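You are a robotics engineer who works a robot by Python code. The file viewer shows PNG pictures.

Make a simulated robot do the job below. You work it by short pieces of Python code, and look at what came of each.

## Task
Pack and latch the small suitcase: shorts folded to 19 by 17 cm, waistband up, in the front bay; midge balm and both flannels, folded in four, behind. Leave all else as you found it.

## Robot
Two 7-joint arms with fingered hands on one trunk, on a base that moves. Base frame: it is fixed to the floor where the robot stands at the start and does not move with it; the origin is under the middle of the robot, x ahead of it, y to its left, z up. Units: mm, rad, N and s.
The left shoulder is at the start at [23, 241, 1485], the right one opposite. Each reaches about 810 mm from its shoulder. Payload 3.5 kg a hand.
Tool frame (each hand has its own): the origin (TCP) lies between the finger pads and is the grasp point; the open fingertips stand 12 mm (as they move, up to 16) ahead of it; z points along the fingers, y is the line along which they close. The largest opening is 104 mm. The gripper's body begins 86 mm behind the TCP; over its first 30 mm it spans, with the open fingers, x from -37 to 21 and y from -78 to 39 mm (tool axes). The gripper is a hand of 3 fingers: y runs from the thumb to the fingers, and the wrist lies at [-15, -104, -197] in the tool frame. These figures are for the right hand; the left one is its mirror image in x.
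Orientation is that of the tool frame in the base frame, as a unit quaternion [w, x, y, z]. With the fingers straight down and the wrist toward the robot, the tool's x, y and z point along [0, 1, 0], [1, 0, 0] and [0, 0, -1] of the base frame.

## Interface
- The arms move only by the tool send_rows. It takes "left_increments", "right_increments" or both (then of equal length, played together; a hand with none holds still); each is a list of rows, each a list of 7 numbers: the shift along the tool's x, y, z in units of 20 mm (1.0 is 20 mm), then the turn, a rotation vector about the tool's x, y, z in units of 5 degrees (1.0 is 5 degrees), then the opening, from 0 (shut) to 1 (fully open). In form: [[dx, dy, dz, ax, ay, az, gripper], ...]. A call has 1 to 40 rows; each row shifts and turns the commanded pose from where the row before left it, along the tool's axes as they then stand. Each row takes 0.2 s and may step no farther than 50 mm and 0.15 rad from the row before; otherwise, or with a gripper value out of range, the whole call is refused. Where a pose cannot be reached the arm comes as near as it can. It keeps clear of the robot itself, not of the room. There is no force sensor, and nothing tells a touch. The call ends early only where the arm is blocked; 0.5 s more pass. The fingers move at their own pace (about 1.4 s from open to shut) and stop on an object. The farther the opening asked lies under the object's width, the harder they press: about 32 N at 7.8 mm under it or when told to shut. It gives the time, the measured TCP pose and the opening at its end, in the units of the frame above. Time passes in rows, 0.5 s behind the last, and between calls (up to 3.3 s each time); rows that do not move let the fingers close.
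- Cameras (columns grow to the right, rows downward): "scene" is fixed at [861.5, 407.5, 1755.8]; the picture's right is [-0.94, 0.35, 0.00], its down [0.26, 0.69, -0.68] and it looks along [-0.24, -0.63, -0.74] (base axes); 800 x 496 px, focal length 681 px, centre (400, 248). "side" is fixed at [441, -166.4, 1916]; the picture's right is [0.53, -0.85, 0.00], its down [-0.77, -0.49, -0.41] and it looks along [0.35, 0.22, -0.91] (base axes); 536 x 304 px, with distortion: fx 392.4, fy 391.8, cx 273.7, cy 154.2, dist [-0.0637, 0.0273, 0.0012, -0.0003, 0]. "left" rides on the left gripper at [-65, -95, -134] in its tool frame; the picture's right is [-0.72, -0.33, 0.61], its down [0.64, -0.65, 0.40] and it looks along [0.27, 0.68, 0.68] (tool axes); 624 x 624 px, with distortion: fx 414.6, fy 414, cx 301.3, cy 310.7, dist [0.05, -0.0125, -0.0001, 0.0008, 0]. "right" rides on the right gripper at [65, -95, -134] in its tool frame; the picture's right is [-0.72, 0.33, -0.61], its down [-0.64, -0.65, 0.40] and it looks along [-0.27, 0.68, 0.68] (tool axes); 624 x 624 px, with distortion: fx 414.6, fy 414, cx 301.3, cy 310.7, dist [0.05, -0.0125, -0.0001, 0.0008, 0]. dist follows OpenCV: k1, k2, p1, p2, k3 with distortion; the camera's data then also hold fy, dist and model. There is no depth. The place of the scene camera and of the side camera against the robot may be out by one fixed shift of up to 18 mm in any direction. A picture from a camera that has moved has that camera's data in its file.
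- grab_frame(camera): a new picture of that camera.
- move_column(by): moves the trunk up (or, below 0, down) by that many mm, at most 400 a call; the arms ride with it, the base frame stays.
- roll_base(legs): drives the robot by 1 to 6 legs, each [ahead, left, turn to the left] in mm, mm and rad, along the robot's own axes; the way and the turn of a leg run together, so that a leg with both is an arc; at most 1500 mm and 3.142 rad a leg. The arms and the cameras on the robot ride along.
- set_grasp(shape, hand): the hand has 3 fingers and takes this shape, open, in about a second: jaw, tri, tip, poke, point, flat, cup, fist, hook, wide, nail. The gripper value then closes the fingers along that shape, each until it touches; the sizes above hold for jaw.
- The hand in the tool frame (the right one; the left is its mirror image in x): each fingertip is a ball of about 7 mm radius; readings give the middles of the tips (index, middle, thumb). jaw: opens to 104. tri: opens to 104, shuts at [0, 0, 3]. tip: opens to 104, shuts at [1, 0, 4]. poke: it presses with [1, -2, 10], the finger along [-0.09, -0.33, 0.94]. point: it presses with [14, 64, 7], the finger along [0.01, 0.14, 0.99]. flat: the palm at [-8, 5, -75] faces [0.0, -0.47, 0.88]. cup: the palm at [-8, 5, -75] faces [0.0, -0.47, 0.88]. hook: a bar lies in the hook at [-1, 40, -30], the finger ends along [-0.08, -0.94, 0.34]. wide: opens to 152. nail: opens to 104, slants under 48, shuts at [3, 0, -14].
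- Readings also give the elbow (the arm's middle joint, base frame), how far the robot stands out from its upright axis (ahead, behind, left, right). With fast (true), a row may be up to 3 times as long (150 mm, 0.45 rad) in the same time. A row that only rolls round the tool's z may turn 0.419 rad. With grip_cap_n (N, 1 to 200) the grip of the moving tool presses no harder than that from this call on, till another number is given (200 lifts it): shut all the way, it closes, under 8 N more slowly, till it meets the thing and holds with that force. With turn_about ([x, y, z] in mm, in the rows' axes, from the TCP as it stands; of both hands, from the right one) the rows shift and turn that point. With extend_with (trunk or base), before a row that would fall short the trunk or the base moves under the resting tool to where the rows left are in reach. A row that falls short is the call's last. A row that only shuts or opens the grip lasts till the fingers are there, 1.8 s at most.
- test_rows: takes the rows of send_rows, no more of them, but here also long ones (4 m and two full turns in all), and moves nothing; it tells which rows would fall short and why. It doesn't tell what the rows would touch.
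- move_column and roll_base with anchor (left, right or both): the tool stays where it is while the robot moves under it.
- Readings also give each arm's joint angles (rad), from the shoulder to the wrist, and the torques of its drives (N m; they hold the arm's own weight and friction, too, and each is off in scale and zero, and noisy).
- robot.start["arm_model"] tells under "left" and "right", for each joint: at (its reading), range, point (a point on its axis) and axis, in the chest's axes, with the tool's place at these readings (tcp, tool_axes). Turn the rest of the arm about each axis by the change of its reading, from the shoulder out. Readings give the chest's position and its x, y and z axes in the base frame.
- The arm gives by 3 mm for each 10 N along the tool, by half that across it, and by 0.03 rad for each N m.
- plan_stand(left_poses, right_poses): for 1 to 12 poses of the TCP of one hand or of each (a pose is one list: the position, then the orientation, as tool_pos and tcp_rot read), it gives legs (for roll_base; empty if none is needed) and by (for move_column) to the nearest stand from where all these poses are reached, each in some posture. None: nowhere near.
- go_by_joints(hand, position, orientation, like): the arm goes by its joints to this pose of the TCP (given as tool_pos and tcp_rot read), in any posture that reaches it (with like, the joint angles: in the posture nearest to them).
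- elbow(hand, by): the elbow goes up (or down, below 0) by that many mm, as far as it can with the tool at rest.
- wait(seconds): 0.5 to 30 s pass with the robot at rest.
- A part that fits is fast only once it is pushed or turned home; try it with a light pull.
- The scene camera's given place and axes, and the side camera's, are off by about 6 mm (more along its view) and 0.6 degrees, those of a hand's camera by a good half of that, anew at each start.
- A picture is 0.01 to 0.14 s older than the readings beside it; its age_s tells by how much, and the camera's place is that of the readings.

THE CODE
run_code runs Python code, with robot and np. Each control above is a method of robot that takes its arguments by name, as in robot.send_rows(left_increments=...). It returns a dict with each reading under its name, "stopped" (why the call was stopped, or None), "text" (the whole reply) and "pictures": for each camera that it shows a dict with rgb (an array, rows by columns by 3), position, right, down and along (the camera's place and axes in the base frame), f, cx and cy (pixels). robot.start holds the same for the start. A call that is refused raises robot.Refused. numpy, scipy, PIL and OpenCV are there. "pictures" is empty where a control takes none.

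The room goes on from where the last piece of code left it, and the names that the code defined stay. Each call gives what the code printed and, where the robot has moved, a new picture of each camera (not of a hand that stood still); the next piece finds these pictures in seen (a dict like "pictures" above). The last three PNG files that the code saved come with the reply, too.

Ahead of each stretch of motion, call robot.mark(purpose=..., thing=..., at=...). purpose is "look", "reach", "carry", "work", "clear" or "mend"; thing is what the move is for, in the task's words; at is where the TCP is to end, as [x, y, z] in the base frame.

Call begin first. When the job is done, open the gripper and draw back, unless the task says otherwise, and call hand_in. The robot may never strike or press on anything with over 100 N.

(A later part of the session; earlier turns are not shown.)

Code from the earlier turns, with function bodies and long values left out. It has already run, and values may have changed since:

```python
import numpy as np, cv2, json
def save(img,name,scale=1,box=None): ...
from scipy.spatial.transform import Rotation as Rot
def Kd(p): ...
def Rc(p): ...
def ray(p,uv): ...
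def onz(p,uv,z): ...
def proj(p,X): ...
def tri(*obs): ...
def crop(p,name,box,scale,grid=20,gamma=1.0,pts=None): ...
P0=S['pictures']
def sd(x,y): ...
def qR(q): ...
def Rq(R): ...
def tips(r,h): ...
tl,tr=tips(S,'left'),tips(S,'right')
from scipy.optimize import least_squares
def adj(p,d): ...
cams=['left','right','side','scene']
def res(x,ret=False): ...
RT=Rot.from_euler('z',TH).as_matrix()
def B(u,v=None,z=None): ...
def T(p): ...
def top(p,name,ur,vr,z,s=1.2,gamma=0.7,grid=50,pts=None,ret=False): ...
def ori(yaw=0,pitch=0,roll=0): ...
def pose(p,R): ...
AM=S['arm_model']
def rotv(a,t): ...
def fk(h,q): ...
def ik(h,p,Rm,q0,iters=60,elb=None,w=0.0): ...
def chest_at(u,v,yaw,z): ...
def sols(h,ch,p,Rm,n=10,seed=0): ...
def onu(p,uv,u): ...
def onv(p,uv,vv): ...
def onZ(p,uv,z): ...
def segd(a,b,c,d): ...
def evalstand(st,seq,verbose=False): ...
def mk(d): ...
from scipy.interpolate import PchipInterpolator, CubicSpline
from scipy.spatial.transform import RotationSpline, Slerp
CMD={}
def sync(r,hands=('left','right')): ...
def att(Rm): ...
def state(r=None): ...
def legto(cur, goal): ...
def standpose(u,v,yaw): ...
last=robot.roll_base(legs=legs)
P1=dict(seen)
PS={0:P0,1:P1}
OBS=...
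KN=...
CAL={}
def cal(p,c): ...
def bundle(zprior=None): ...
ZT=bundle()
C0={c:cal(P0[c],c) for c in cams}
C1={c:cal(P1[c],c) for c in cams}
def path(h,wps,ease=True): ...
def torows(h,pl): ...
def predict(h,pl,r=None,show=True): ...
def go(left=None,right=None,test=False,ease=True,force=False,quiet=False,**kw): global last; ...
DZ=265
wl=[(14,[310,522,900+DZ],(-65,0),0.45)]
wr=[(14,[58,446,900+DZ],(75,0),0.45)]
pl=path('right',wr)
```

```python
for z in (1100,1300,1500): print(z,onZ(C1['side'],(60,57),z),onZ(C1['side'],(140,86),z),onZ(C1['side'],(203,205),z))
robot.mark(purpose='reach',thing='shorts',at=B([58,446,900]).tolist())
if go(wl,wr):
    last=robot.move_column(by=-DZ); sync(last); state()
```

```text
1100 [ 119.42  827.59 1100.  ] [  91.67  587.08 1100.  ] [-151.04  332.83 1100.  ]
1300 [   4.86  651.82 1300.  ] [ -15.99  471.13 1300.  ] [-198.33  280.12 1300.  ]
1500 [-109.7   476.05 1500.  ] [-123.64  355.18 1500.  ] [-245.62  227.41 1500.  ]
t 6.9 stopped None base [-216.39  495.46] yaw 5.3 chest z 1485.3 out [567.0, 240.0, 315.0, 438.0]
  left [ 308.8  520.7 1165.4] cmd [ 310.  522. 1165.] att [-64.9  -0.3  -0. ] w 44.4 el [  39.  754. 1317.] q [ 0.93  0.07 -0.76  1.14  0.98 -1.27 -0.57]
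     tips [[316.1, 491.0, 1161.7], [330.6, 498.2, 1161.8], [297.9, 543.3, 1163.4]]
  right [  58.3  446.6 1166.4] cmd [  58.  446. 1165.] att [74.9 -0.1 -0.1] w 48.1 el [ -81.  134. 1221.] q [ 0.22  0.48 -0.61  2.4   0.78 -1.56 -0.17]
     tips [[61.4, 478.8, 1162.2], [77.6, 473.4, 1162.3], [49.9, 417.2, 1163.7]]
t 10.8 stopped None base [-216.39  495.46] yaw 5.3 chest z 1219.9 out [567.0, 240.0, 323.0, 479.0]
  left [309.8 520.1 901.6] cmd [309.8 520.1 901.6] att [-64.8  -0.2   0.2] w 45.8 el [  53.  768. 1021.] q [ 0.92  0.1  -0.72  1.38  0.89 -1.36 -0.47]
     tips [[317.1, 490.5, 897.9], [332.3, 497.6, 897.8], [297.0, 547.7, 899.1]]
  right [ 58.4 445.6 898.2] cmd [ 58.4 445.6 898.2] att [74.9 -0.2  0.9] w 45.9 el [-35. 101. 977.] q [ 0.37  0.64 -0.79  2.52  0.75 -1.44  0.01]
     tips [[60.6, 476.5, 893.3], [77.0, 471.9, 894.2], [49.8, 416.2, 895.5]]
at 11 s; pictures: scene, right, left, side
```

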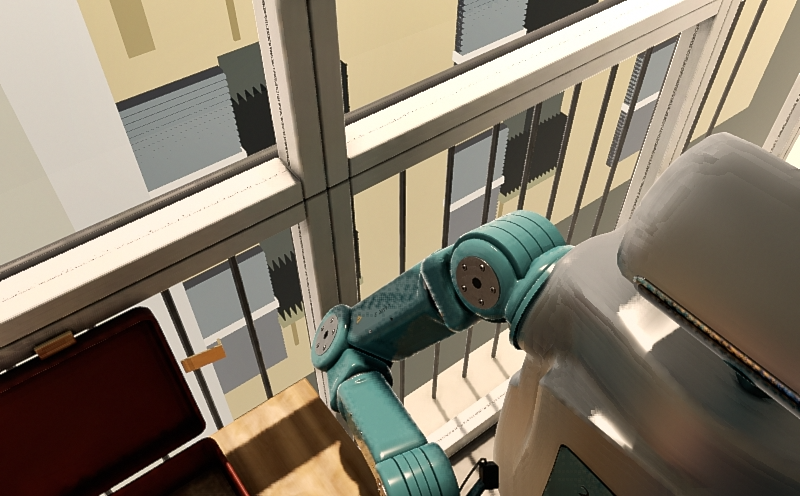

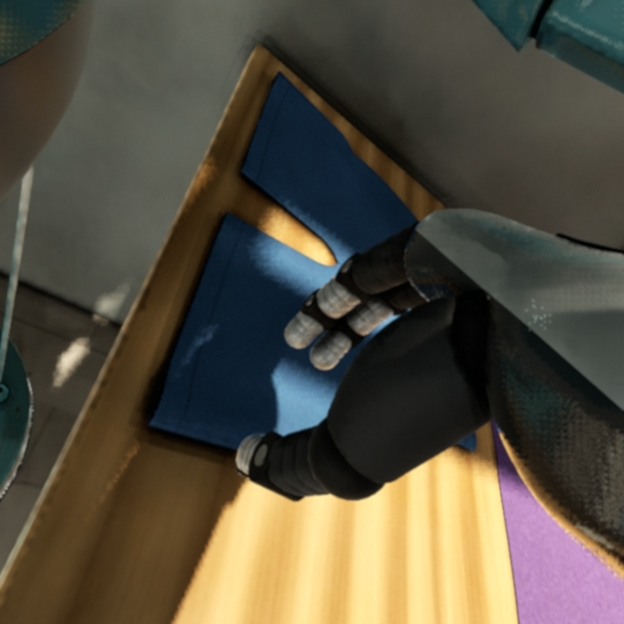

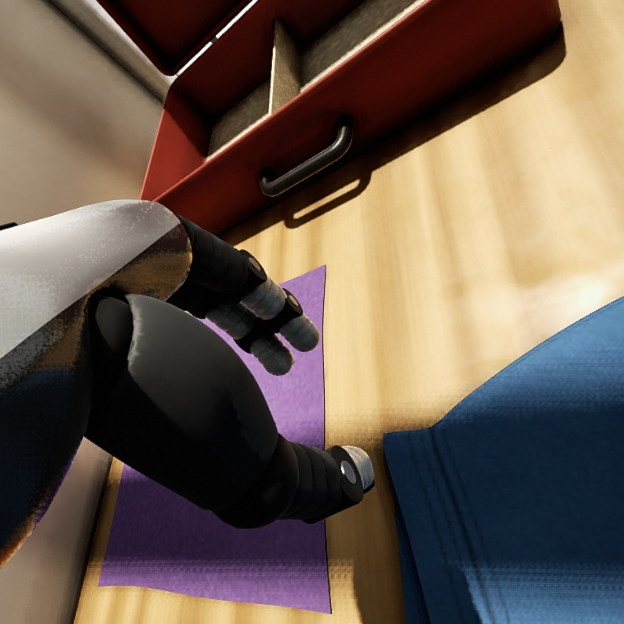

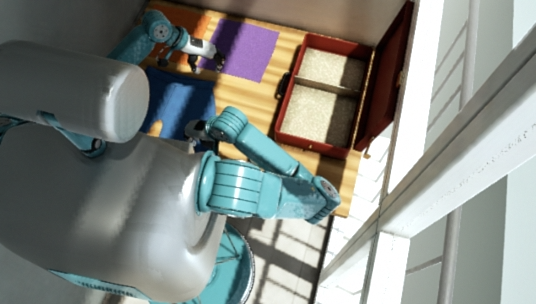

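```python
print(last['text'])
print(T(last['chest position']),RT.T@np.array(last['chest axes']).T)
P2=dict(seen); PS[2]=P2
crop(P2['right'],'a.png',(120,30,540,480),3,grid=10,gamma=0.6)
crop(P2['left'],'b.png',(80,230,624,624),2.6,grid=10,gamma=0.7)
```

```text
time: 10.8
left_tool_pos: [946.3, 389.7, 901.6]
left_tcp_rot: [-0.002, 0.934, 0.356, 0.001]
left_width: 45.8
left_shape: jaw
left_fingertips: [[-6.0, 30.0, 3.6], [10.8, 30.0, 3.7], [0.2, -30.4, 2.6]]
left_joint angles: [0.915, 0.101, -0.716, 1.381, 0.887, -1.36, -0.473]
left_joint torques: [12.76, -1.92, 3.03, 3.65, 0.37, 0.46, 0.09]
left_elbow: [629.6, 554.1, 1020.8]
right_tool_pos: [726.4, 246.8, 898.2]
right_tcp_rot: [-0.008, -0.012, 1.0, -0.002]
right_width: 45.9
right_shape: jaw
right_fingertips: [[5.8, 30.5, 4.9], [-11.2, 30.3, 3.7], [0.5, -30.6, 2.8]]
right_joint angles: [0.368, 0.641, -0.787, 2.515, 0.747, -1.443, 0.009]
right_joint torques: [3.93, 2.33, 2.83, 3.72, 0.07, 0.66, 0.03]
right_elbow: [734.7, -110.4, 977.0]
trunk travel left (down, up): [-314.0, 440.0]
robot x, y, heading: [448.8, 216.6, 0.38]
stands out: [567.0, 240.0, 323.0, 479.0]
chest position: [490.6, 227.5, 1219.9]
chest axes: [[0.9227, 0.3676, -0.1164], [-0.3702, 0.929, 0.0], [0.1081, 0.0431, 0.9932]]
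[-173.22  494.04 1219.9 ] [[ 0.99 -0.09  0.12]
 [ 0.09  1.    0.01]
 [-0.12  0.    0.99]]
at 11 s; pictures: a.png, b.png
```

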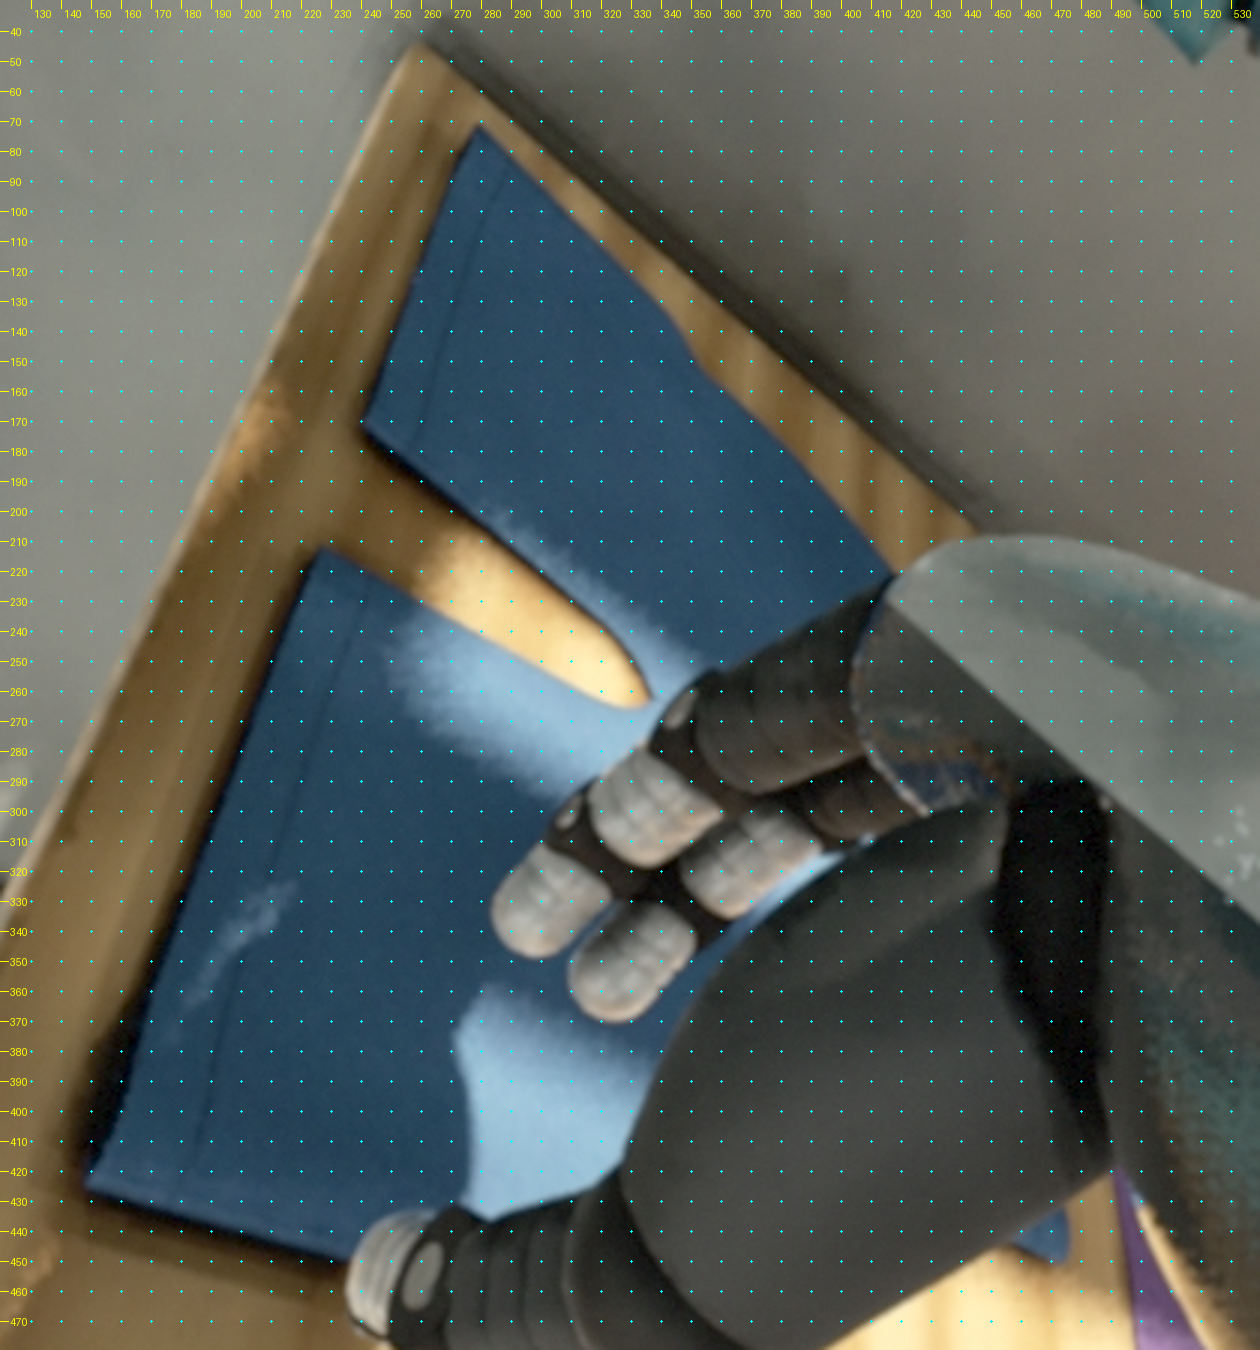

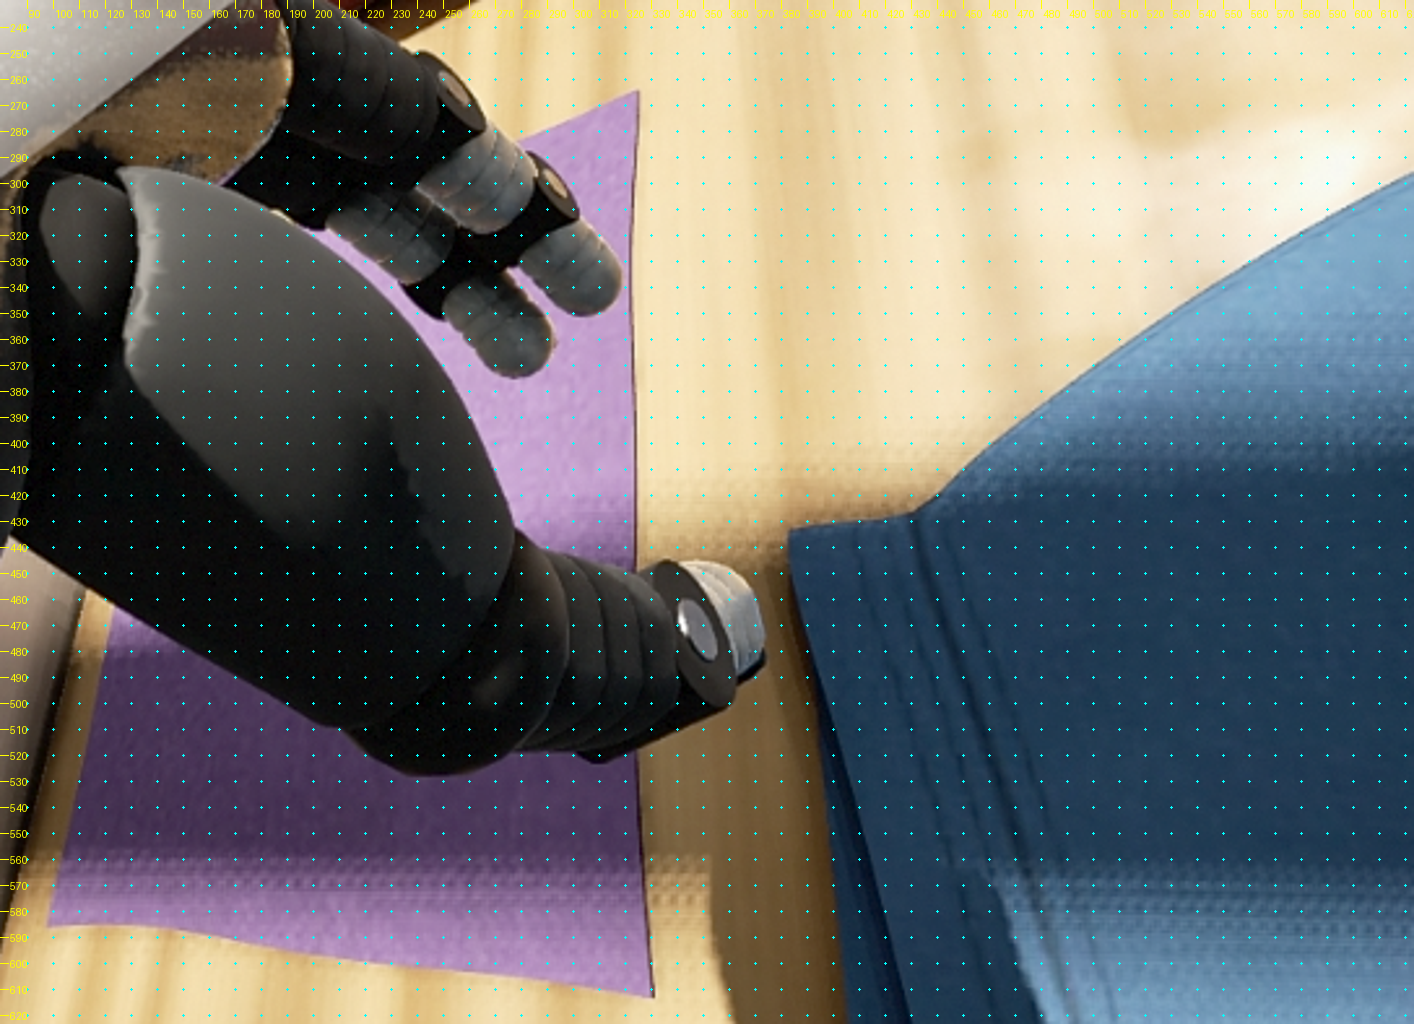

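```python
OBS['p1'][1].append((2,'left',(325.3,264)))
OBS['p4'][1].append((2,'left',(331,613.5)))
OBS['p3'][1].append((2,'left',(97.5,586)))
OBS['w1'][1].extend([(2,'left',(382.7,433.5)),(2,'right',(475,450))])
OBS['h1'][1].append((2,'right',(148,425)))
OBS['h2']=(0,[(2,'right',(226.5,211.5)),(0,'side',(153,152.5))])
ZT=bundle()
C0={c:cal(P0[c],c) for c in cams}; C1={c:cal(P1[c],c) for c in cams}; C2={c:cal(P2[c],c) for c in cams}
top(C2['right'],'a.png',(-30,380),(380,900),ZT+6,s=2.4)
top(C2['left'],'b.png',(130,640),(250,660),ZT+4,s=2.4)
```

```text
cost 21.956115452589767 zt 804.976746975132 +- 1.4503588849766036
[[-1.76 -0.4   6.68 -0.02 -0.27 -0.11]
 [ 0.65 -1.09 -3.78  0.27  0.02  0.26]
 [ 0.17  1.22 -3.71  0.3   0.14  0.05]
 [-0.88  1.42  5.09  0.05 -0.03 -0.1 ]] [ -2.61  -9.67 -13.94]
balm [104.4 294.1 828.7]
stud [163.5 153.2 849.2]
tc [ -2.2  -1.5 804.5]
p1 [366.3 373.7 806. ]
p2 [596.7 369.3 806. ]
p3 [599.7 595.4 806. ]
p4 [369.5 600.7 806. ]
o2 [598.  626.5 806. ]
o1 [366.9 631.3 806. ]
o3 [601.  855.9 806. ]
o4 [370.8 860.1 806. ]
w1 [325.8 515.9 812.6]
w2 [326.  758.7 817.2]
h1 [ 30.5 440.5 808.8]
hasp [108.9  12.6 981.3]
win [ -90.2  -24.5 1141.1]
h2 [ 31.  614.8 808.8]
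at 11 s; pictures: a.png, b.png
```

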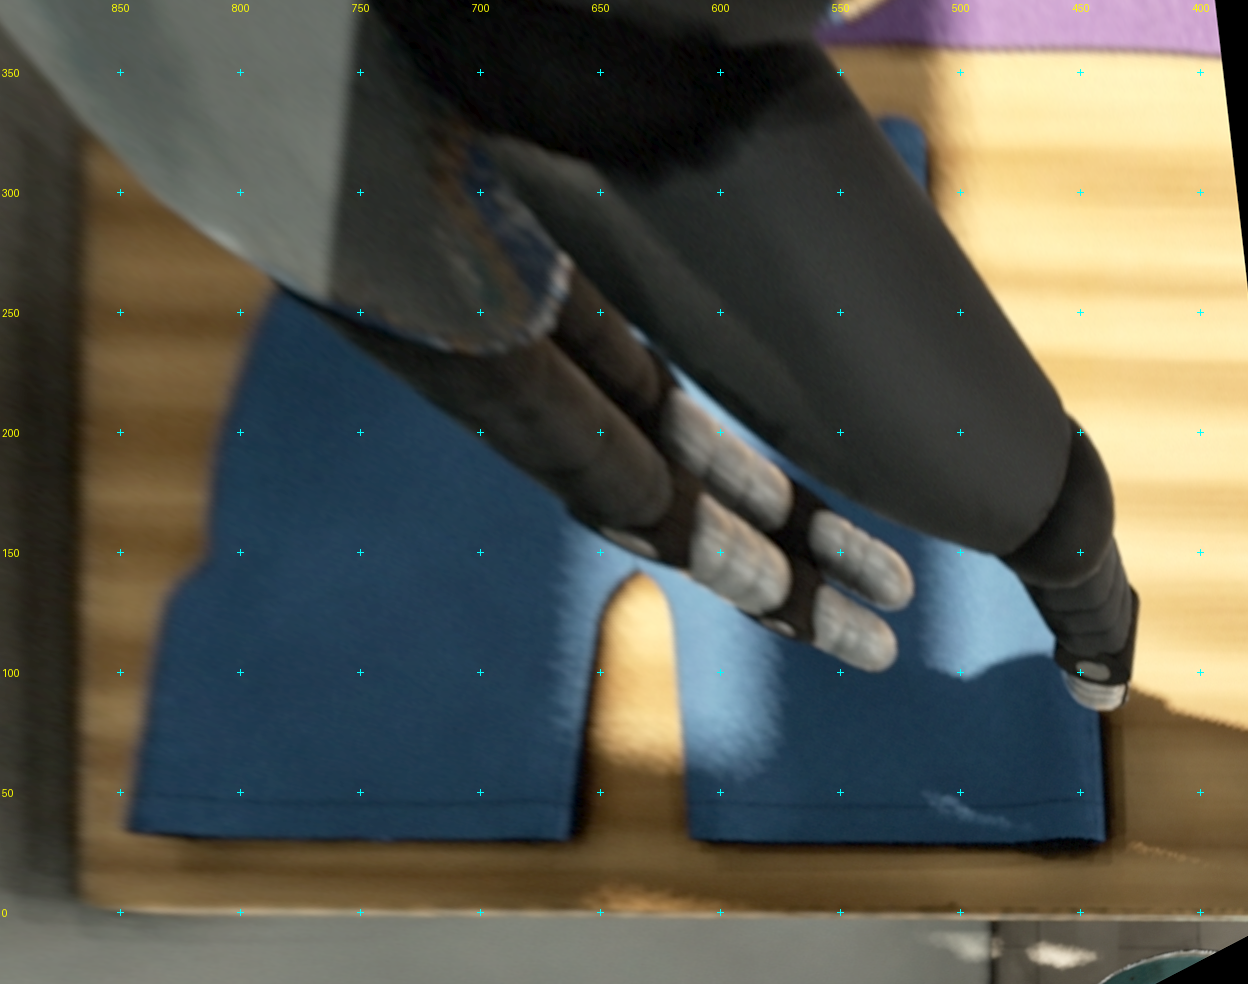

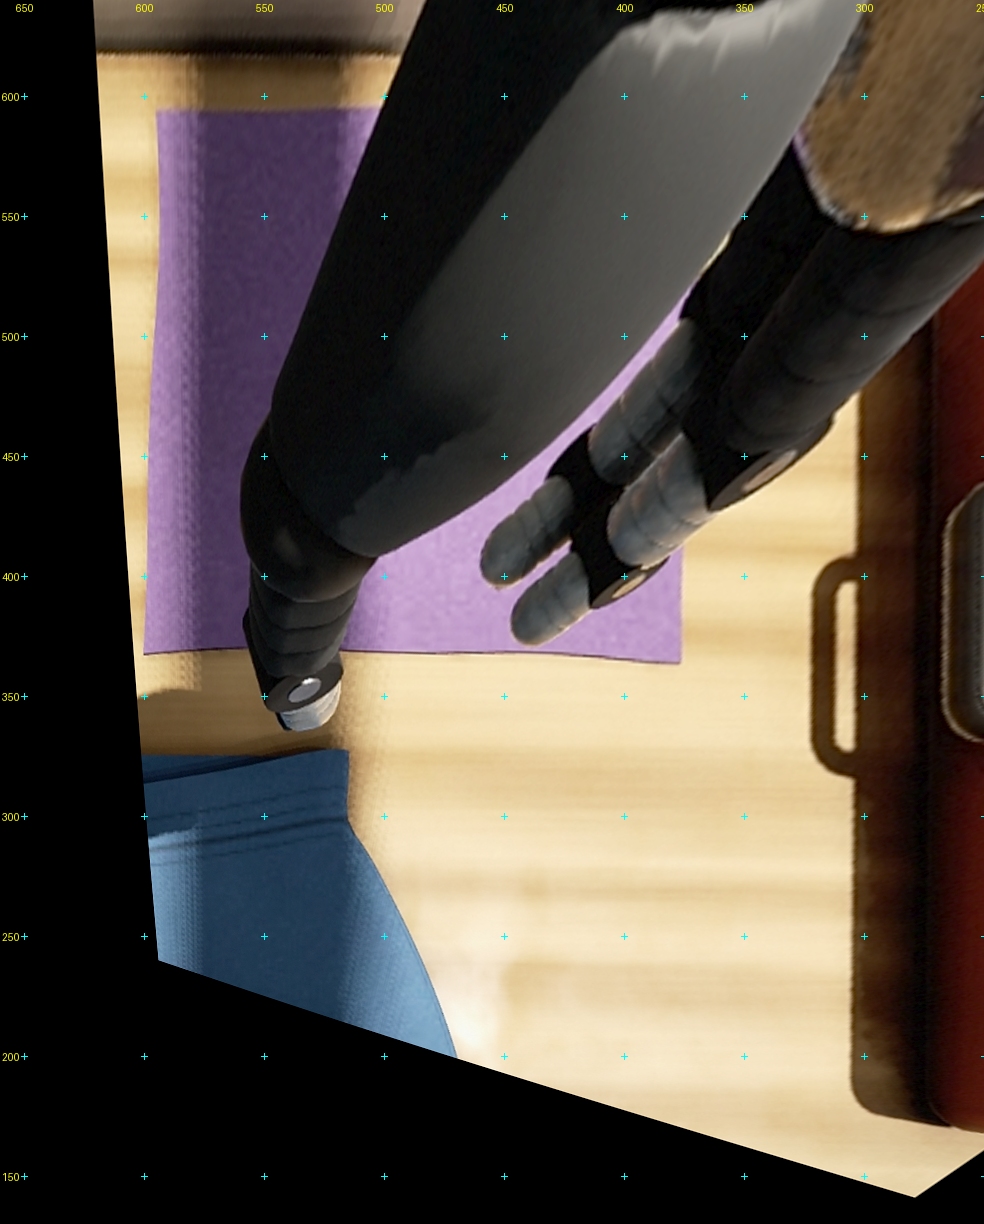

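```python
wr=[(4,[52,451,816],(78,0),None),(4,[52,380,835],(78,0),None),(4,[52,430,885],(80,0),None),(4,[52,505,912],(82,-5),None),(4,[52,570,885],(85,-15),None),(4,[52,610,832],(88,-25),None)]
wl=[(4,[303,524,816],(-75,0),None),(4,[303,453,835],(-75,0),None),(4,[303,470,850],(-75,0),None),(4,[303,505,860],(-75,5),None),(4,[303,535,850],(-75,15),None),(4,[303,555,832],(-75,25),None)]
go(wl,wr,test=True)
```

```text
right hand would fall short: row 16, 17, 18, 19, 20, 21, 22, 23, 24 (row 16: the arm would meet the robot's body; short by 18.0 mm and 0.017 rad; another posture of the arm reaches the last pose; with extend_with the robot looks for a place from which the rows are in reach)
left fingertips at the last pose, as now bent (base frame): [[939.0, 394.0, 840.0], [954.0, 403.0, 840.0], [915.0, 445.0, 815.0]]
right fingertips at the last pose, as now bent (base frame): [[661.0, 425.0, 814.0], [677.0, 429.0, 814.0], [681.0, 373.0, 841.0]]
 pred left elbow v 712.0 796.0 zmin 977.0 wrist v 558.0 731.0 margin 0.32 end el [ -1. 796. 977.] [ 0.67  0.19 -0.49  1.19  1.4  -1.13 -1.25]
 pred right elbow v 26.0 331.0 zmin 960.0 wrist v 275.0 598.0 margin -0.04 end el [ 37. 331. 977.] [ 0.71 -0.11 -1.25  1.7   0.58 -1.73 -0.02]
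at 11 s; pictures: scene, side
```

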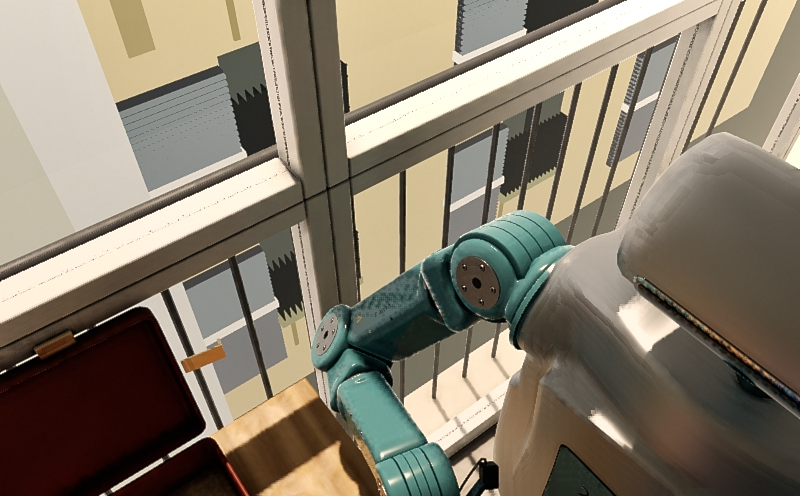

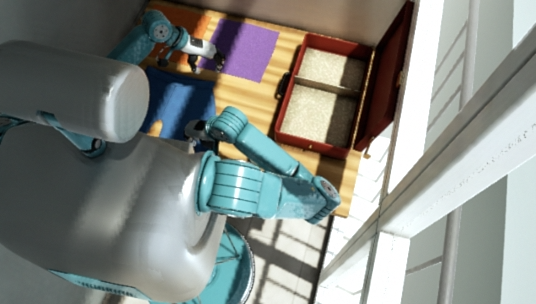

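```python
def shifted(du,dv=0,dyaw=0,dz=0):
    r=dict(last); x,y,hd=last['robot x, y, heading']; Rz=Rot.from_euler('z',dyaw,degrees=True).as_matrix(); c=np.array([x,y,0])
    r['chest position']=Rz@(np.array(last['chest position'])-c)+c+RT@[du,dv,dz]; r['chest axes']=np.array(last['chest axes'])@Rz.T; return r
w2=[(6,[85,760,850],(80,0),None),(4,[85,760,816],(80,0),None),(4,[85,680,900],(80,0),None),(4,[85,600,830],(80,20),None)]
for du,dv,dy in [(-45,0,0),(-55,10,0),(-55,20,0),(-45,10,5)]:
    print(du,dv,dy); r=shifted(du,dv,dy)
    predict('left',path('left',wl),r); e,w=predict('right',path('right',wr),r); predict('right',path('right',wr+w2),r)
```

```text
-45 0 0
 pred left elbow v 675.0 769.0 zmin 1010.0 wrist v 558.0 731.0 margin 0.18 end el [  -3.  769. 1010.] [ 0.84  0.09 -0.44  0.85  1.41 -1.16 -1.41]
 pred right elbow v 39.0 328.0 zmin 971.0 wrist v 275.0 598.0 margin 0.14 end el [ 19. 328. 998.] [ 0.83 -0.09 -1.24  1.58  0.68 -1.65 -0.07]
 pred right elbow v 39.0 396.0 zmin 952.0 wrist v 275.0 662.0 margin 0.07 end el [-51. 184. 952.] [ 0.48  0.36 -1.01  1.89  0.78 -0.8  -0.32]
-55 10 0
 pred left elbow v 635.0 743.0 zmin 1055.0 wrist v 558.0 734.0 margin -0.15 end el [  49.  743. 1100.] [ 1.19 -0.11  0.16  0.06  0.99 -1.2  -1.84]
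 pred right elbow v 45.0 329.0 zmin 975.0 wrist v 275.0 598.0 margin 0.16 end el [ 14. 329. 999.] [ 0.84 -0.06 -1.23  1.59  0.7  -1.64 -0.09]
 pred right elbow v 45.0 397.0 zmin 954.0 wrist v 275.0 662.0 margin 0.10 end el [-59. 188. 954.] [ 0.49  0.38 -0.99  1.88  0.83 -0.8  -0.36]
-55 20 0
 pred left elbow v 654.0 772.0 zmin 1021.0 wrist v 559.0 731.0 margin -0.11 end el [  -0.  772. 1021.] [ 0.9   0.02 -0.44  0.74  1.4  -1.13 -1.44]
 pred right elbow v 48.0 329.0 zmin 980.0 wrist v 275.0 598.0 margin 0.16 end el [ 15. 329. 997.] [ 0.83 -0.02 -1.22  1.63  0.71 -1.65 -0.09]
 pred right elbow v 48.0 398.0 zmin 956.0 wrist v 275.0 662.0 margin 0.14 end el [-62. 189. 956.] [ 0.48  0.41 -0.97  1.9   0.85 -0.79 -0.38]
-45 10 5
 pred left elbow v 659.0 796.0 zmin 1065.0 wrist v 561.0 731.0 margin -0.20 end el [  17.  793. 1065.] [ 1.13  0.08 -1.24  0.6   2.21 -0.91 -1.59]
 pred right elbow v 30.0 328.0 zmin 981.0 wrist v 275.0 598.0 margin 0.06 end el [ 35. 328. 988.] [ 0.79  0.03 -1.19  1.71  0.67 -1.68 -0.02]
 pred right elbow v 30.0 394.0 zmin 954.0 wrist v 275.0 662.0 margin 0.06 end el [-38. 178. 956.] [ 0.42  0.47 -0.96  1.99  0.74 -0.77 -0.25]
at 11 s; pictures: none, as the robot has not moved
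```

```python
wr=[(4,[52,451,816],(78,0),None),(4,[52,402,835],(78,0),None),(4,[52,452,885],(80,0),None),(4,[52,527,912],(82,-5),None),(4,[52,592,885],(85,-15),None),(4,[52,635,832],(88,-25),None)]
wl=[(4,[303,524,816],(-70,0),None),(4,[303,475,835],(-68,0),None),(4,[303,492,850],(-70,0),None),(4,[303,527,860],(-72,5),None),(4,[303,557,850],(-75,15),None),(4,[303,577,832],(-75,25),None)]
w2=[(6,[85,785,850],(80,0),None),(4,[85,785,816],(80,0),None),(4,[85,705,900],(80,0),None),(4,[85,625,830],(80,20),None)]
for du,dv,dy in [(-45,15,0),(-45,30,0),(-45,30,-3),(-45,45,-3)]:
    print(du,dv,dy); r=shifted(du,dv,dy)
    predict('left',path('left',wl),r); e,w=predict('right',path('right',wr),r); print(e[e[:,1].argmin()]); predict('right',path('right',wr+w2),r)
```

```text
-45 15 0
 pred left elbow v 707.0 788.0 zmin 1010.0 wrist v 577.0 753.0 margin 0.24 end el [  -3.  788. 1010.] [ 0.84  0.1  -0.43  0.85  1.42 -1.17 -1.42]
 pred right elbow v 61.0 353.0 zmin 977.0 wrist v 297.0 623.0 margin 0.14 end el [  18.  353. 1000.] [ 0.83 -0.12 -1.23  1.53  0.67 -1.64 -0.08]
[-104.39   61.   1011.81]
 pred right elbow v 61.0 421.0 zmin 950.0 wrist v 297.0 687.0 margin 0.03 end el [-49. 208. 950.] [ 0.49  0.33 -1.02  1.87  0.76 -0.8  -0.31]
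-45 30 0
 pred left elbow v 709.0 795.0 zmin 1010.0 wrist v 577.0 753.0 margin 0.20 end el [  -2.  795. 1010.] [ 0.84  0.07 -0.45  0.85  1.4  -1.15 -1.4 ]
 pred right elbow v 64.0 354.0 zmin 981.0 wrist v 297.0 623.0 margin 0.13 end el [ 19. 354. 996.] [ 0.82 -0.07 -1.23  1.6   0.68 -1.66 -0.07]
[-110.17   64.07 1022.7 ]
 pred right elbow v 64.0 421.0 zmin 952.0 wrist v 297.0 687.0 margin 0.09 end el [-53. 210. 952.] [ 0.47  0.37 -1.    1.9   0.79 -0.8  -0.33]
-45 30 -3
 pred left elbow v 719.0 803.0 zmin 999.0 wrist v 577.0 753.0 margin 0.29 end el [ -2. 803. 999.] [ 0.79  0.15 -0.43  0.96  1.41 -1.14 -1.35]
 pred right elbow v 72.0 355.0 zmin 978.0 wrist v 297.0 623.0 margin 0.17 end el [  10.  355. 1001.] [ 0.84 -0.12 -1.26  1.54  0.69 -1.64 -0.1 ]
[-119.72   71.51 1011.27]
 pred right elbow v 72.0 423.0 zmin 951.0 wrist v 297.0 687.0 margin 0.03 end el [-62. 215. 951.] [ 0.5   0.32 -1.03  1.85  0.82 -0.81 -0.37]
-45 45 -3
 pred left elbow v 722.0 810.0 zmin 999.0 wrist v 577.0 753.0 margin 0.25 end el [ -1. 810. 999.] [ 0.79  0.12 -0.44  0.96  1.39 -1.12 -1.33]
 pred right elbow v 75.0 355.0 zmin 984.0 wrist v 297.0 623.0 margin 0.16 end el [ 11. 355. 997.] [ 0.83 -0.08 -1.25  1.6   0.7  -1.65 -0.1 ]
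[-125.77   75.33 1021.28]
 pred right elbow v 75.0 424.0 zmin 953.0 wrist v 297.0 687.0 margin 0.08 end el [-66. 217. 953.] [ 0.49  0.37 -1.01  1.88  0.85 -0.81 -0.4 ]
at 11 s; pictures: none, as the robot has not moved
```

```python
def base_to(u,v,yaw,**kw):
    global last
    cur=np.array(last['robot x, y, heading']); last=robot.roll_base(legs=[legto(cur,standpose(u,v,yaw))],**kw); sync(last); state()
    if last['stopped']: print(last['text'])
def column(by,**kw):
    global last
    last=robot.move_column(by=by,**kw); sync(last); state(); print('chest',T(last['chest position']),last['chest axes'][0])
robot.mark(purpose='reach',thing='shorts',at=B([52,451,816]).tolist())
base_to(-262,530,3,anchor='both')
go(wl,wr,test=True)
```

```text
t 12.8 stopped None base [-262.39  526.09] yaw 3.1 chest z 1220.4 out [613.0, 240.0, 304.0, 497.0]
  left [307.8 520.9 900.7] cmd [307.8 520.9 900.7] att [-65.2  -0.   -0.1] w 46.1 el [  37.  763. 1053.] q [ 1.03 -0.01 -0.7   1.09  0.89 -1.27 -0.56]
     tips [[315.0, 491.2, 897.1], [330.2, 498.2, 897.0], [295.2, 548.6, 898.1]]
  right [ 58.  445.9 898.1] cmd [ 58.  445.9 898.1] att [74.8 -0.2  1.1] w 45.9 el [-80. 112. 997.] q [ 0.45  0.7  -0.7   2.37  0.96 -1.37 -0.14]
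     tips [[60.3, 476.8, 893.2], [76.7, 472.2, 894.1], [49.4, 416.5, 895.4]]
every row is in reach
left fingertips at the last pose, as now bent (base frame): [[935.0, 415.0, 842.0], [949.0, 424.0, 842.0], [911.0, 466.0, 817.0]]
right fingertips at the last pose, as now bent (base frame): [[655.0, 450.0, 815.0], [672.0, 454.0, 815.0], [675.0, 398.0, 841.0]]
 pred left elbow v 716.0 802.0 zmin 1003.0 wrist v 577.0 753.0 margin 0.25 end el [  -2.  802. 1003.] [ 0.81  0.12 -0.43  0.92  1.4  -1.14 -1.37]
 pred right elbow v 72.0 355.0 zmin 982.0 wrist v 297.0 623.0 margin 0.17 end el [ 10. 355. 999.] [ 0.83 -0.1  -1.24  1.57  0.69 -1.64 -0.1 ]
at 13 s; pictures: scene, side
```

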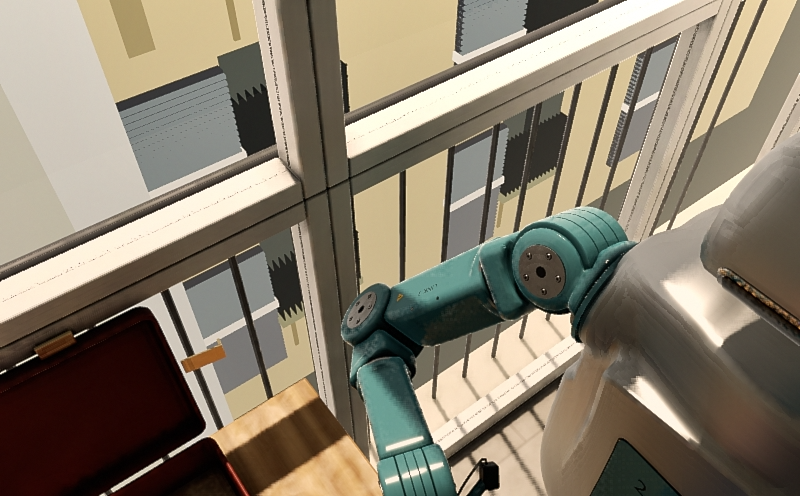

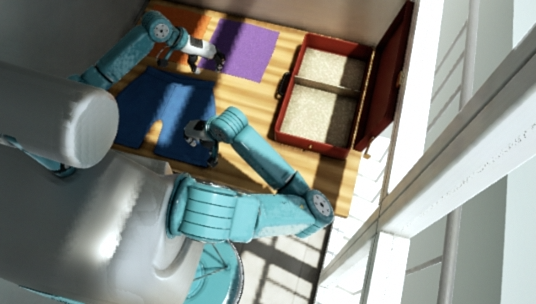

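```python
go([(4,[303,524,828],(-70,0),None),(3,[303,524,815.5],None,None)],[(4,[52,451,828],(78,0),None),(3,[52,451,815.5],None,None)])
print(last['left_joint torques'],last['right_joint torques'])
```

```text
t 14.5 stopped None base [-262.46  526.21] yaw 3.1 chest z 1220.1 out [608.0, 240.0, 303.0, 493.0]
  left [303.6 524.2 814.1] cmd [303.  524.  815.5] att [-69.9  -0.1  -0.1] w 46.1 el [  31.  750. 1044.] q [ 1.   -0.04 -0.78  0.82  1.01 -1.08 -0.83]
     tips [[308.2, 493.9, 810.4], [324.0, 499.7, 810.3], [293.3, 552.8, 811.6]]
  right [ 51.7 450.3 815.5] cmd [ 52.  451.  815.5] att [78.1 -0.  -0.3] w 45.9 el [-110.  114.  981.] q [ 0.32  0.7  -0.8   2.2   0.84 -1.15 -0.35]
     tips [[52.4, 481.3, 810.6], [68.9, 477.6, 811.9], [44.9, 420.4, 812.7]]
[13.58, -2.68, 2.02, 4.21, 0.47, 0.41, 0.1] [4.38, 3.05, 3.56, 4.43, 0.32, 0.6, 0.04]
at 15 s; pictures: scene, right, left, side
```

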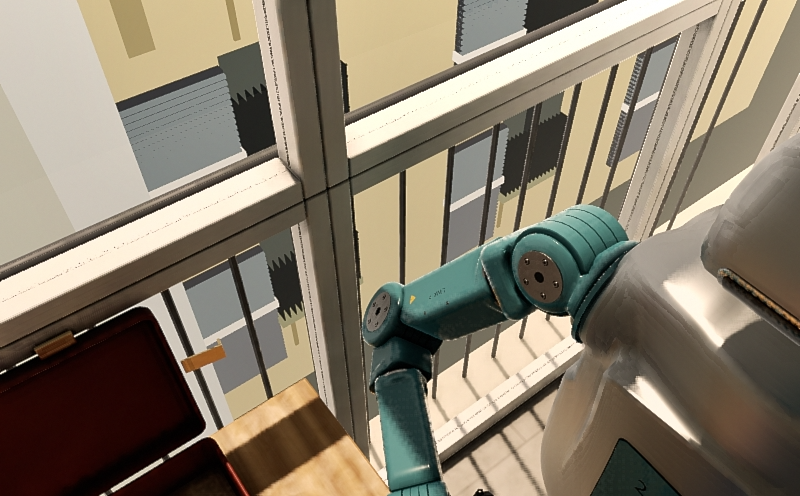

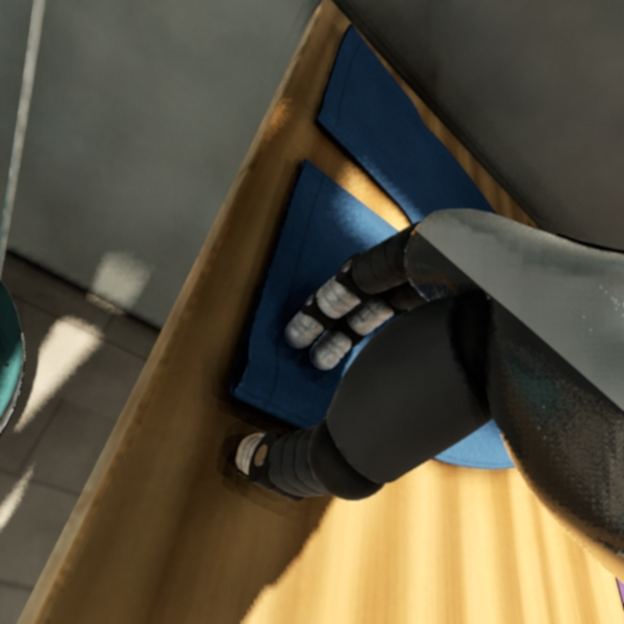

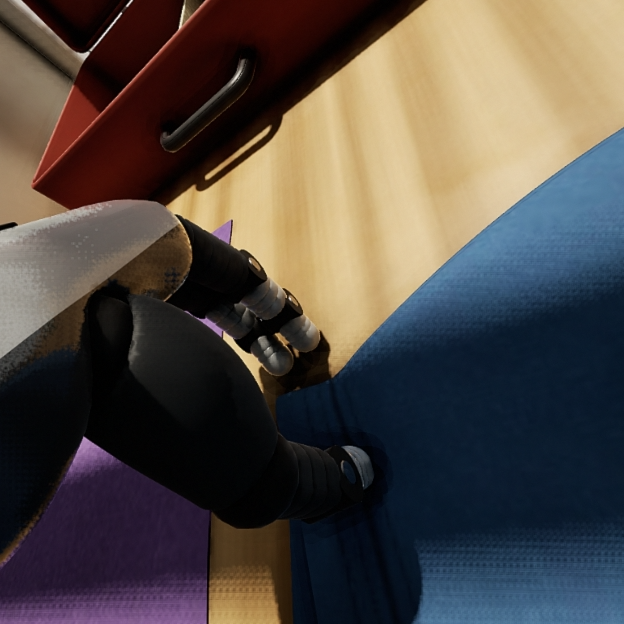

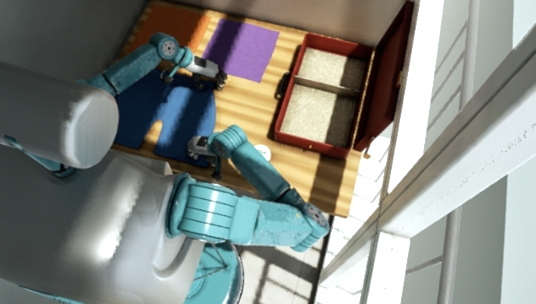

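```python
P3=dict(seen); PS[3]=P3
crop(P3['right'],'a.png',(190,270,400,520),5,grid=10,gamma=0.5)
crop(P3['left'],'b.png',(200,200,420,540),4,grid=10,gamma=0.5)
```

```text
at 15 s; pictures: a.png, b.png
```

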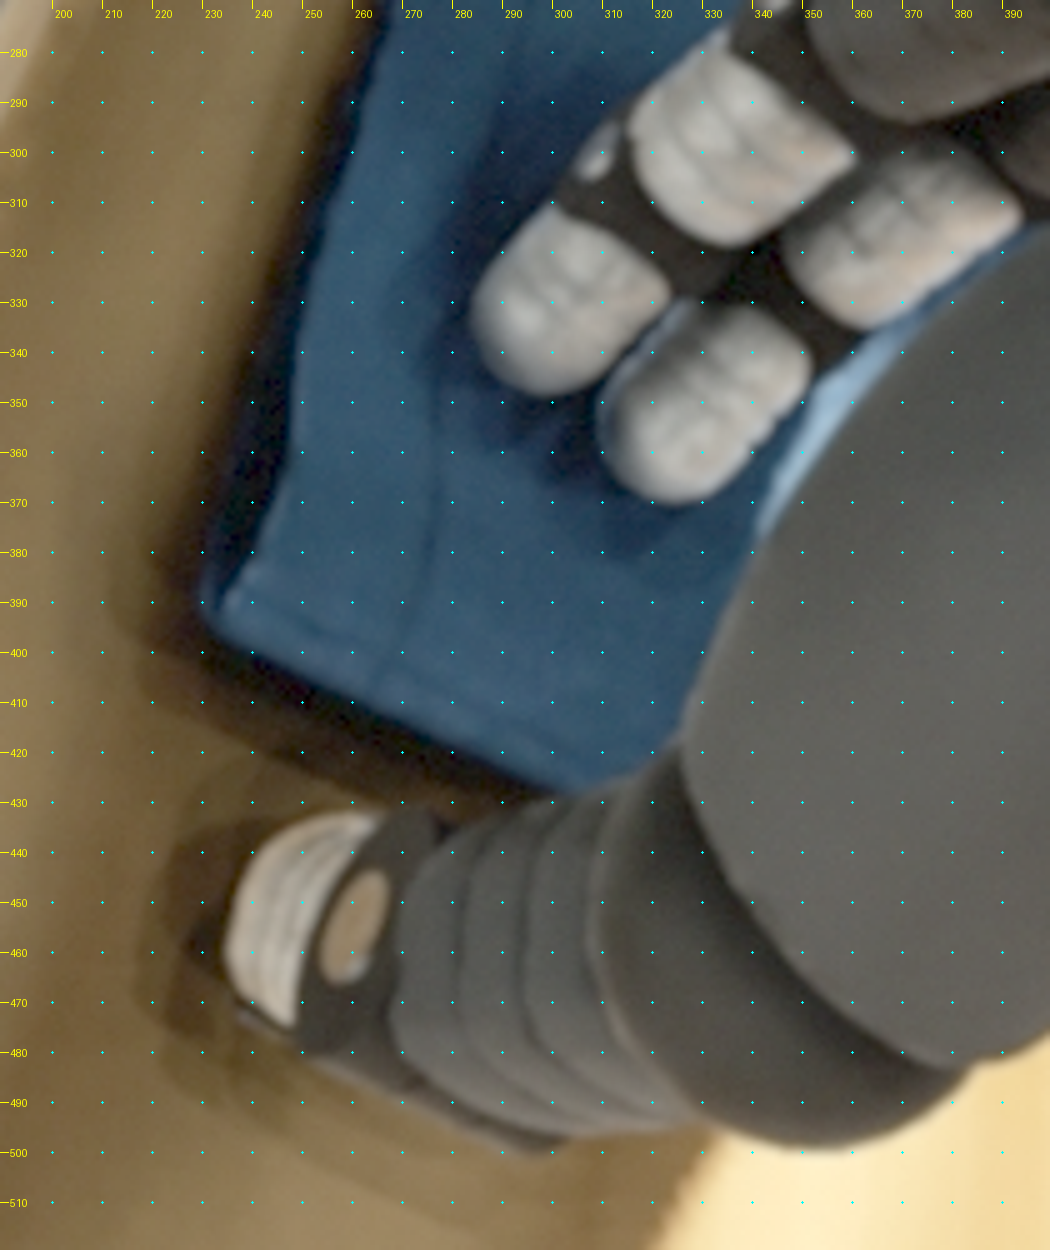

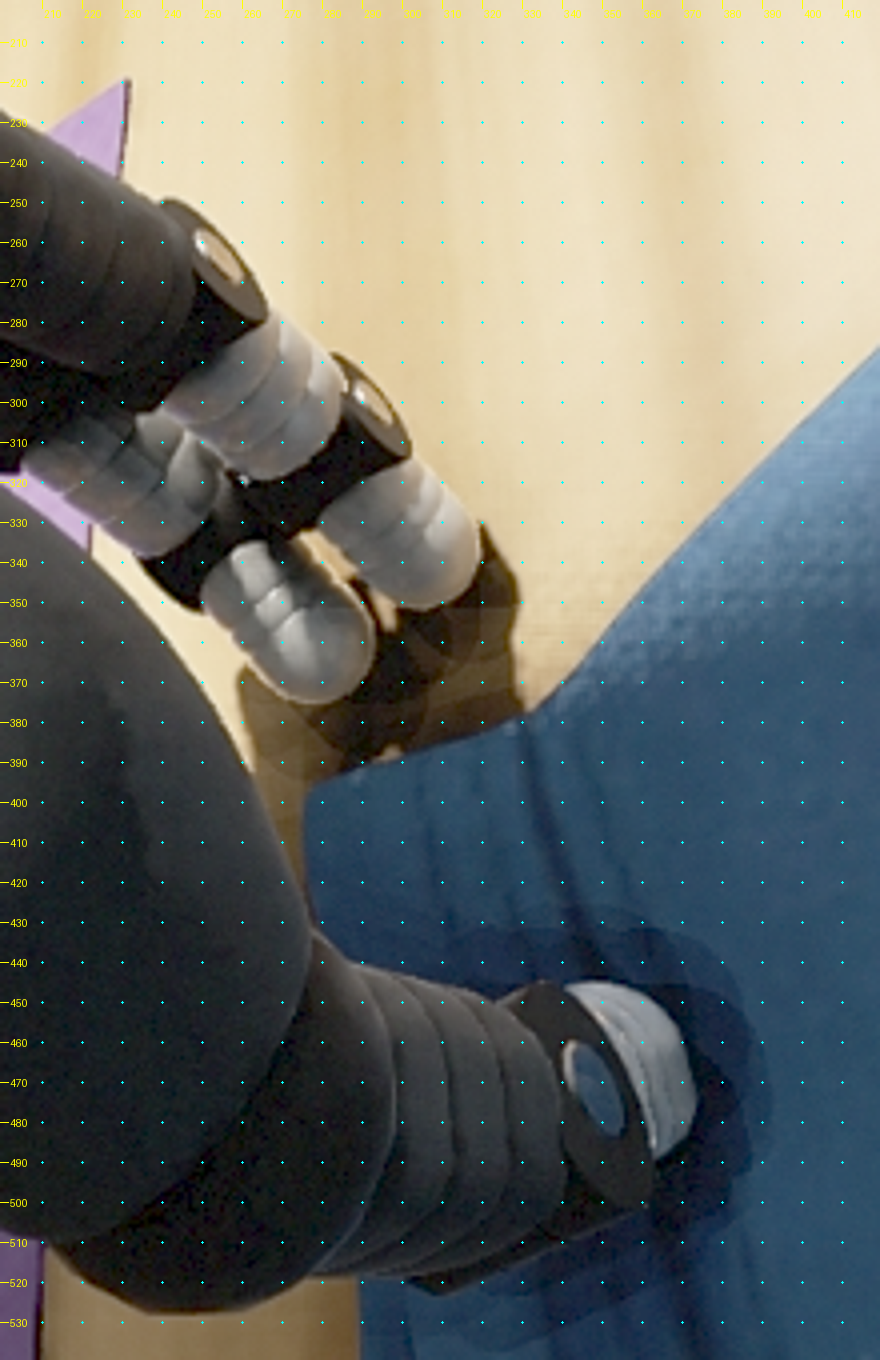

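```python
go([(2,[303,524,812],None,None)],[(2,[52,451,811.5],None,None)])
print(last['left_joint torques'],last['right_joint torques'])
```

```text
t 15.4 stopped None base [-262.46  526.21] yaw 3.1 chest z 1220.1 out [608.0, 240.0, 303.0, 493.0]
  left [303.8 523.1 812.9] cmd [303. 524. 812.] att [-69.9  -0.1  -0.1] w 46.1 el [  32.  750. 1042.] q [ 1.   -0.04 -0.78  0.81  1.01 -1.07 -0.83]
     tips [[308.4, 492.8, 809.2], [324.2, 498.6, 809.1], [293.5, 551.7, 810.4]]
  right [ 52.7 451.1 814.3] cmd [ 52.  451.  811.5] att [78.2  0.1 -0.5] w 45.9 el [-113.  114.  981.] q [ 0.32  0.7  -0.8   2.19  0.84 -1.14 -0.35]
     tips [[53.3, 482.2, 809.4], [69.9, 478.5, 810.7], [46.0, 421.3, 811.4]]
[12.92, -1.82, 1.87, 3.37, 0.23, 0.31, 0.01] [3.42, 3.31, 2.71, 3.3, 0.07, 0.23, 0.01]
at 15 s; pictures: scene, side
```

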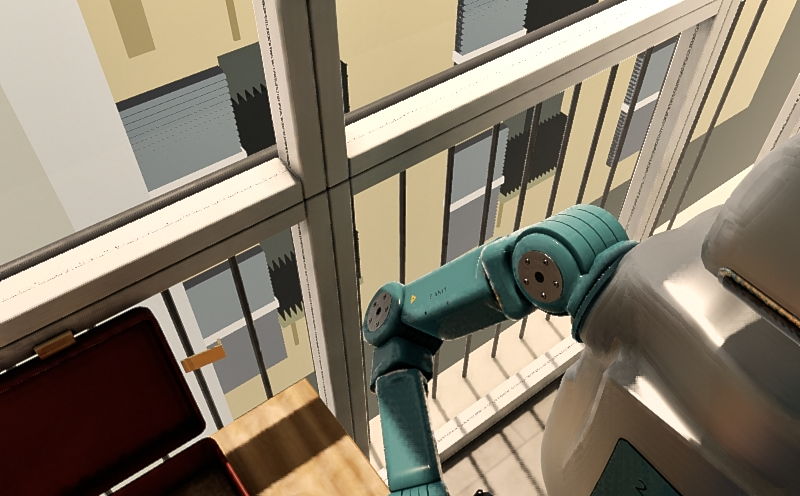

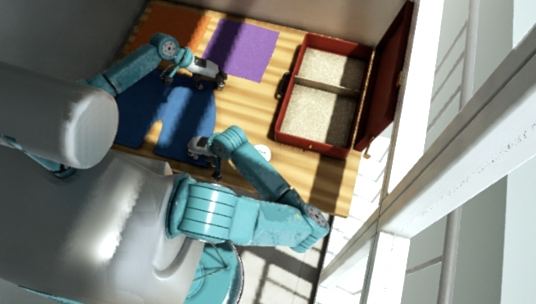

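```python
robot.mark(purpose='work',thing='shorts',at=B([52,635,832]).tolist())
go([(1,None,None,0.0),(1,None,None,None)],[(1,None,None,0.0),(1,None,None,None)])
go([(3,[303,518,838],None,None)],[(3,[52,445,838],None,None)])
def look(*cs):
    out={}
    for c in cs or cams:
        out[c]=cal(robot.grab_frame(camera=c)['pictures'][c],c)
    return out
C=look('left','right')
crop(C['right'],'a.png',(150,200,450,560),3.5,grid=0,gamma=0.5)
crop(C['left'],'b.png',(180,200,520,560),3.5,grid=0,gamma=0.5)
```

```text
t 17.0 stopped None base [-262.46  526.21] yaw 3.1 chest z 1220.0 out [608.0, 240.0, 304.0, 492.0]
  left [303.9 523.8 814.5] cmd [303. 524. 812.] att [-69.9  -0.2  -0.2] w 3.8 el [  35.  751. 1042.] q [ 1.   -0.04 -0.78  0.81  1.01 -1.08 -0.83]
     tips [[300.7, 514.0, 809.2], [316.8, 520.8, 810.7], [297.7, 537.0, 810.7]]
  right [ 52.1 450.5 813.4] cmd [ 52.  451.  811.5] att [78.1  0.2 -0.5] w 8.3 el [-113.  114.  981.] q [ 0.32  0.7  -0.8   2.19  0.84 -1.14 -0.35]
     tips [[48.3, 461.7, 809.9], [65.1, 458.1, 809.7], [49.5, 436.9, 810.4]]
t 18.2 stopped None base [-262.55  526.24] yaw 3.1 chest z 1220.2 out [609.0, 240.0, 305.0, 500.0]
  left [303.  518.2 837.5] cmd [303. 518. 838.] att [-69.9  -0.1  -0.2] w 0.0 el [  37.  759. 1047.] q [ 1.03 -0.01 -0.82  0.89  1.03 -1.11 -0.74]
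     tips [[297.7, 512.7, 833.3], [313.0, 519.5, 834.7], [298.0, 526.4, 834.5]]
  right [ 52.9 445.1 839.6] cmd [ 52. 445. 838.] att [78.1 -0.1 -0.3] w 0.1 el [-103.  109.  992.] q [ 0.35  0.72 -0.77  2.26  0.88 -1.2  -0.31]
     tips [[46.6, 448.3, 835.6], [62.4, 446.1, 836.0], [52.0, 435.4, 836.6]]
at 18 s; pictures: scene, right, left, side, a.png, b.png
```

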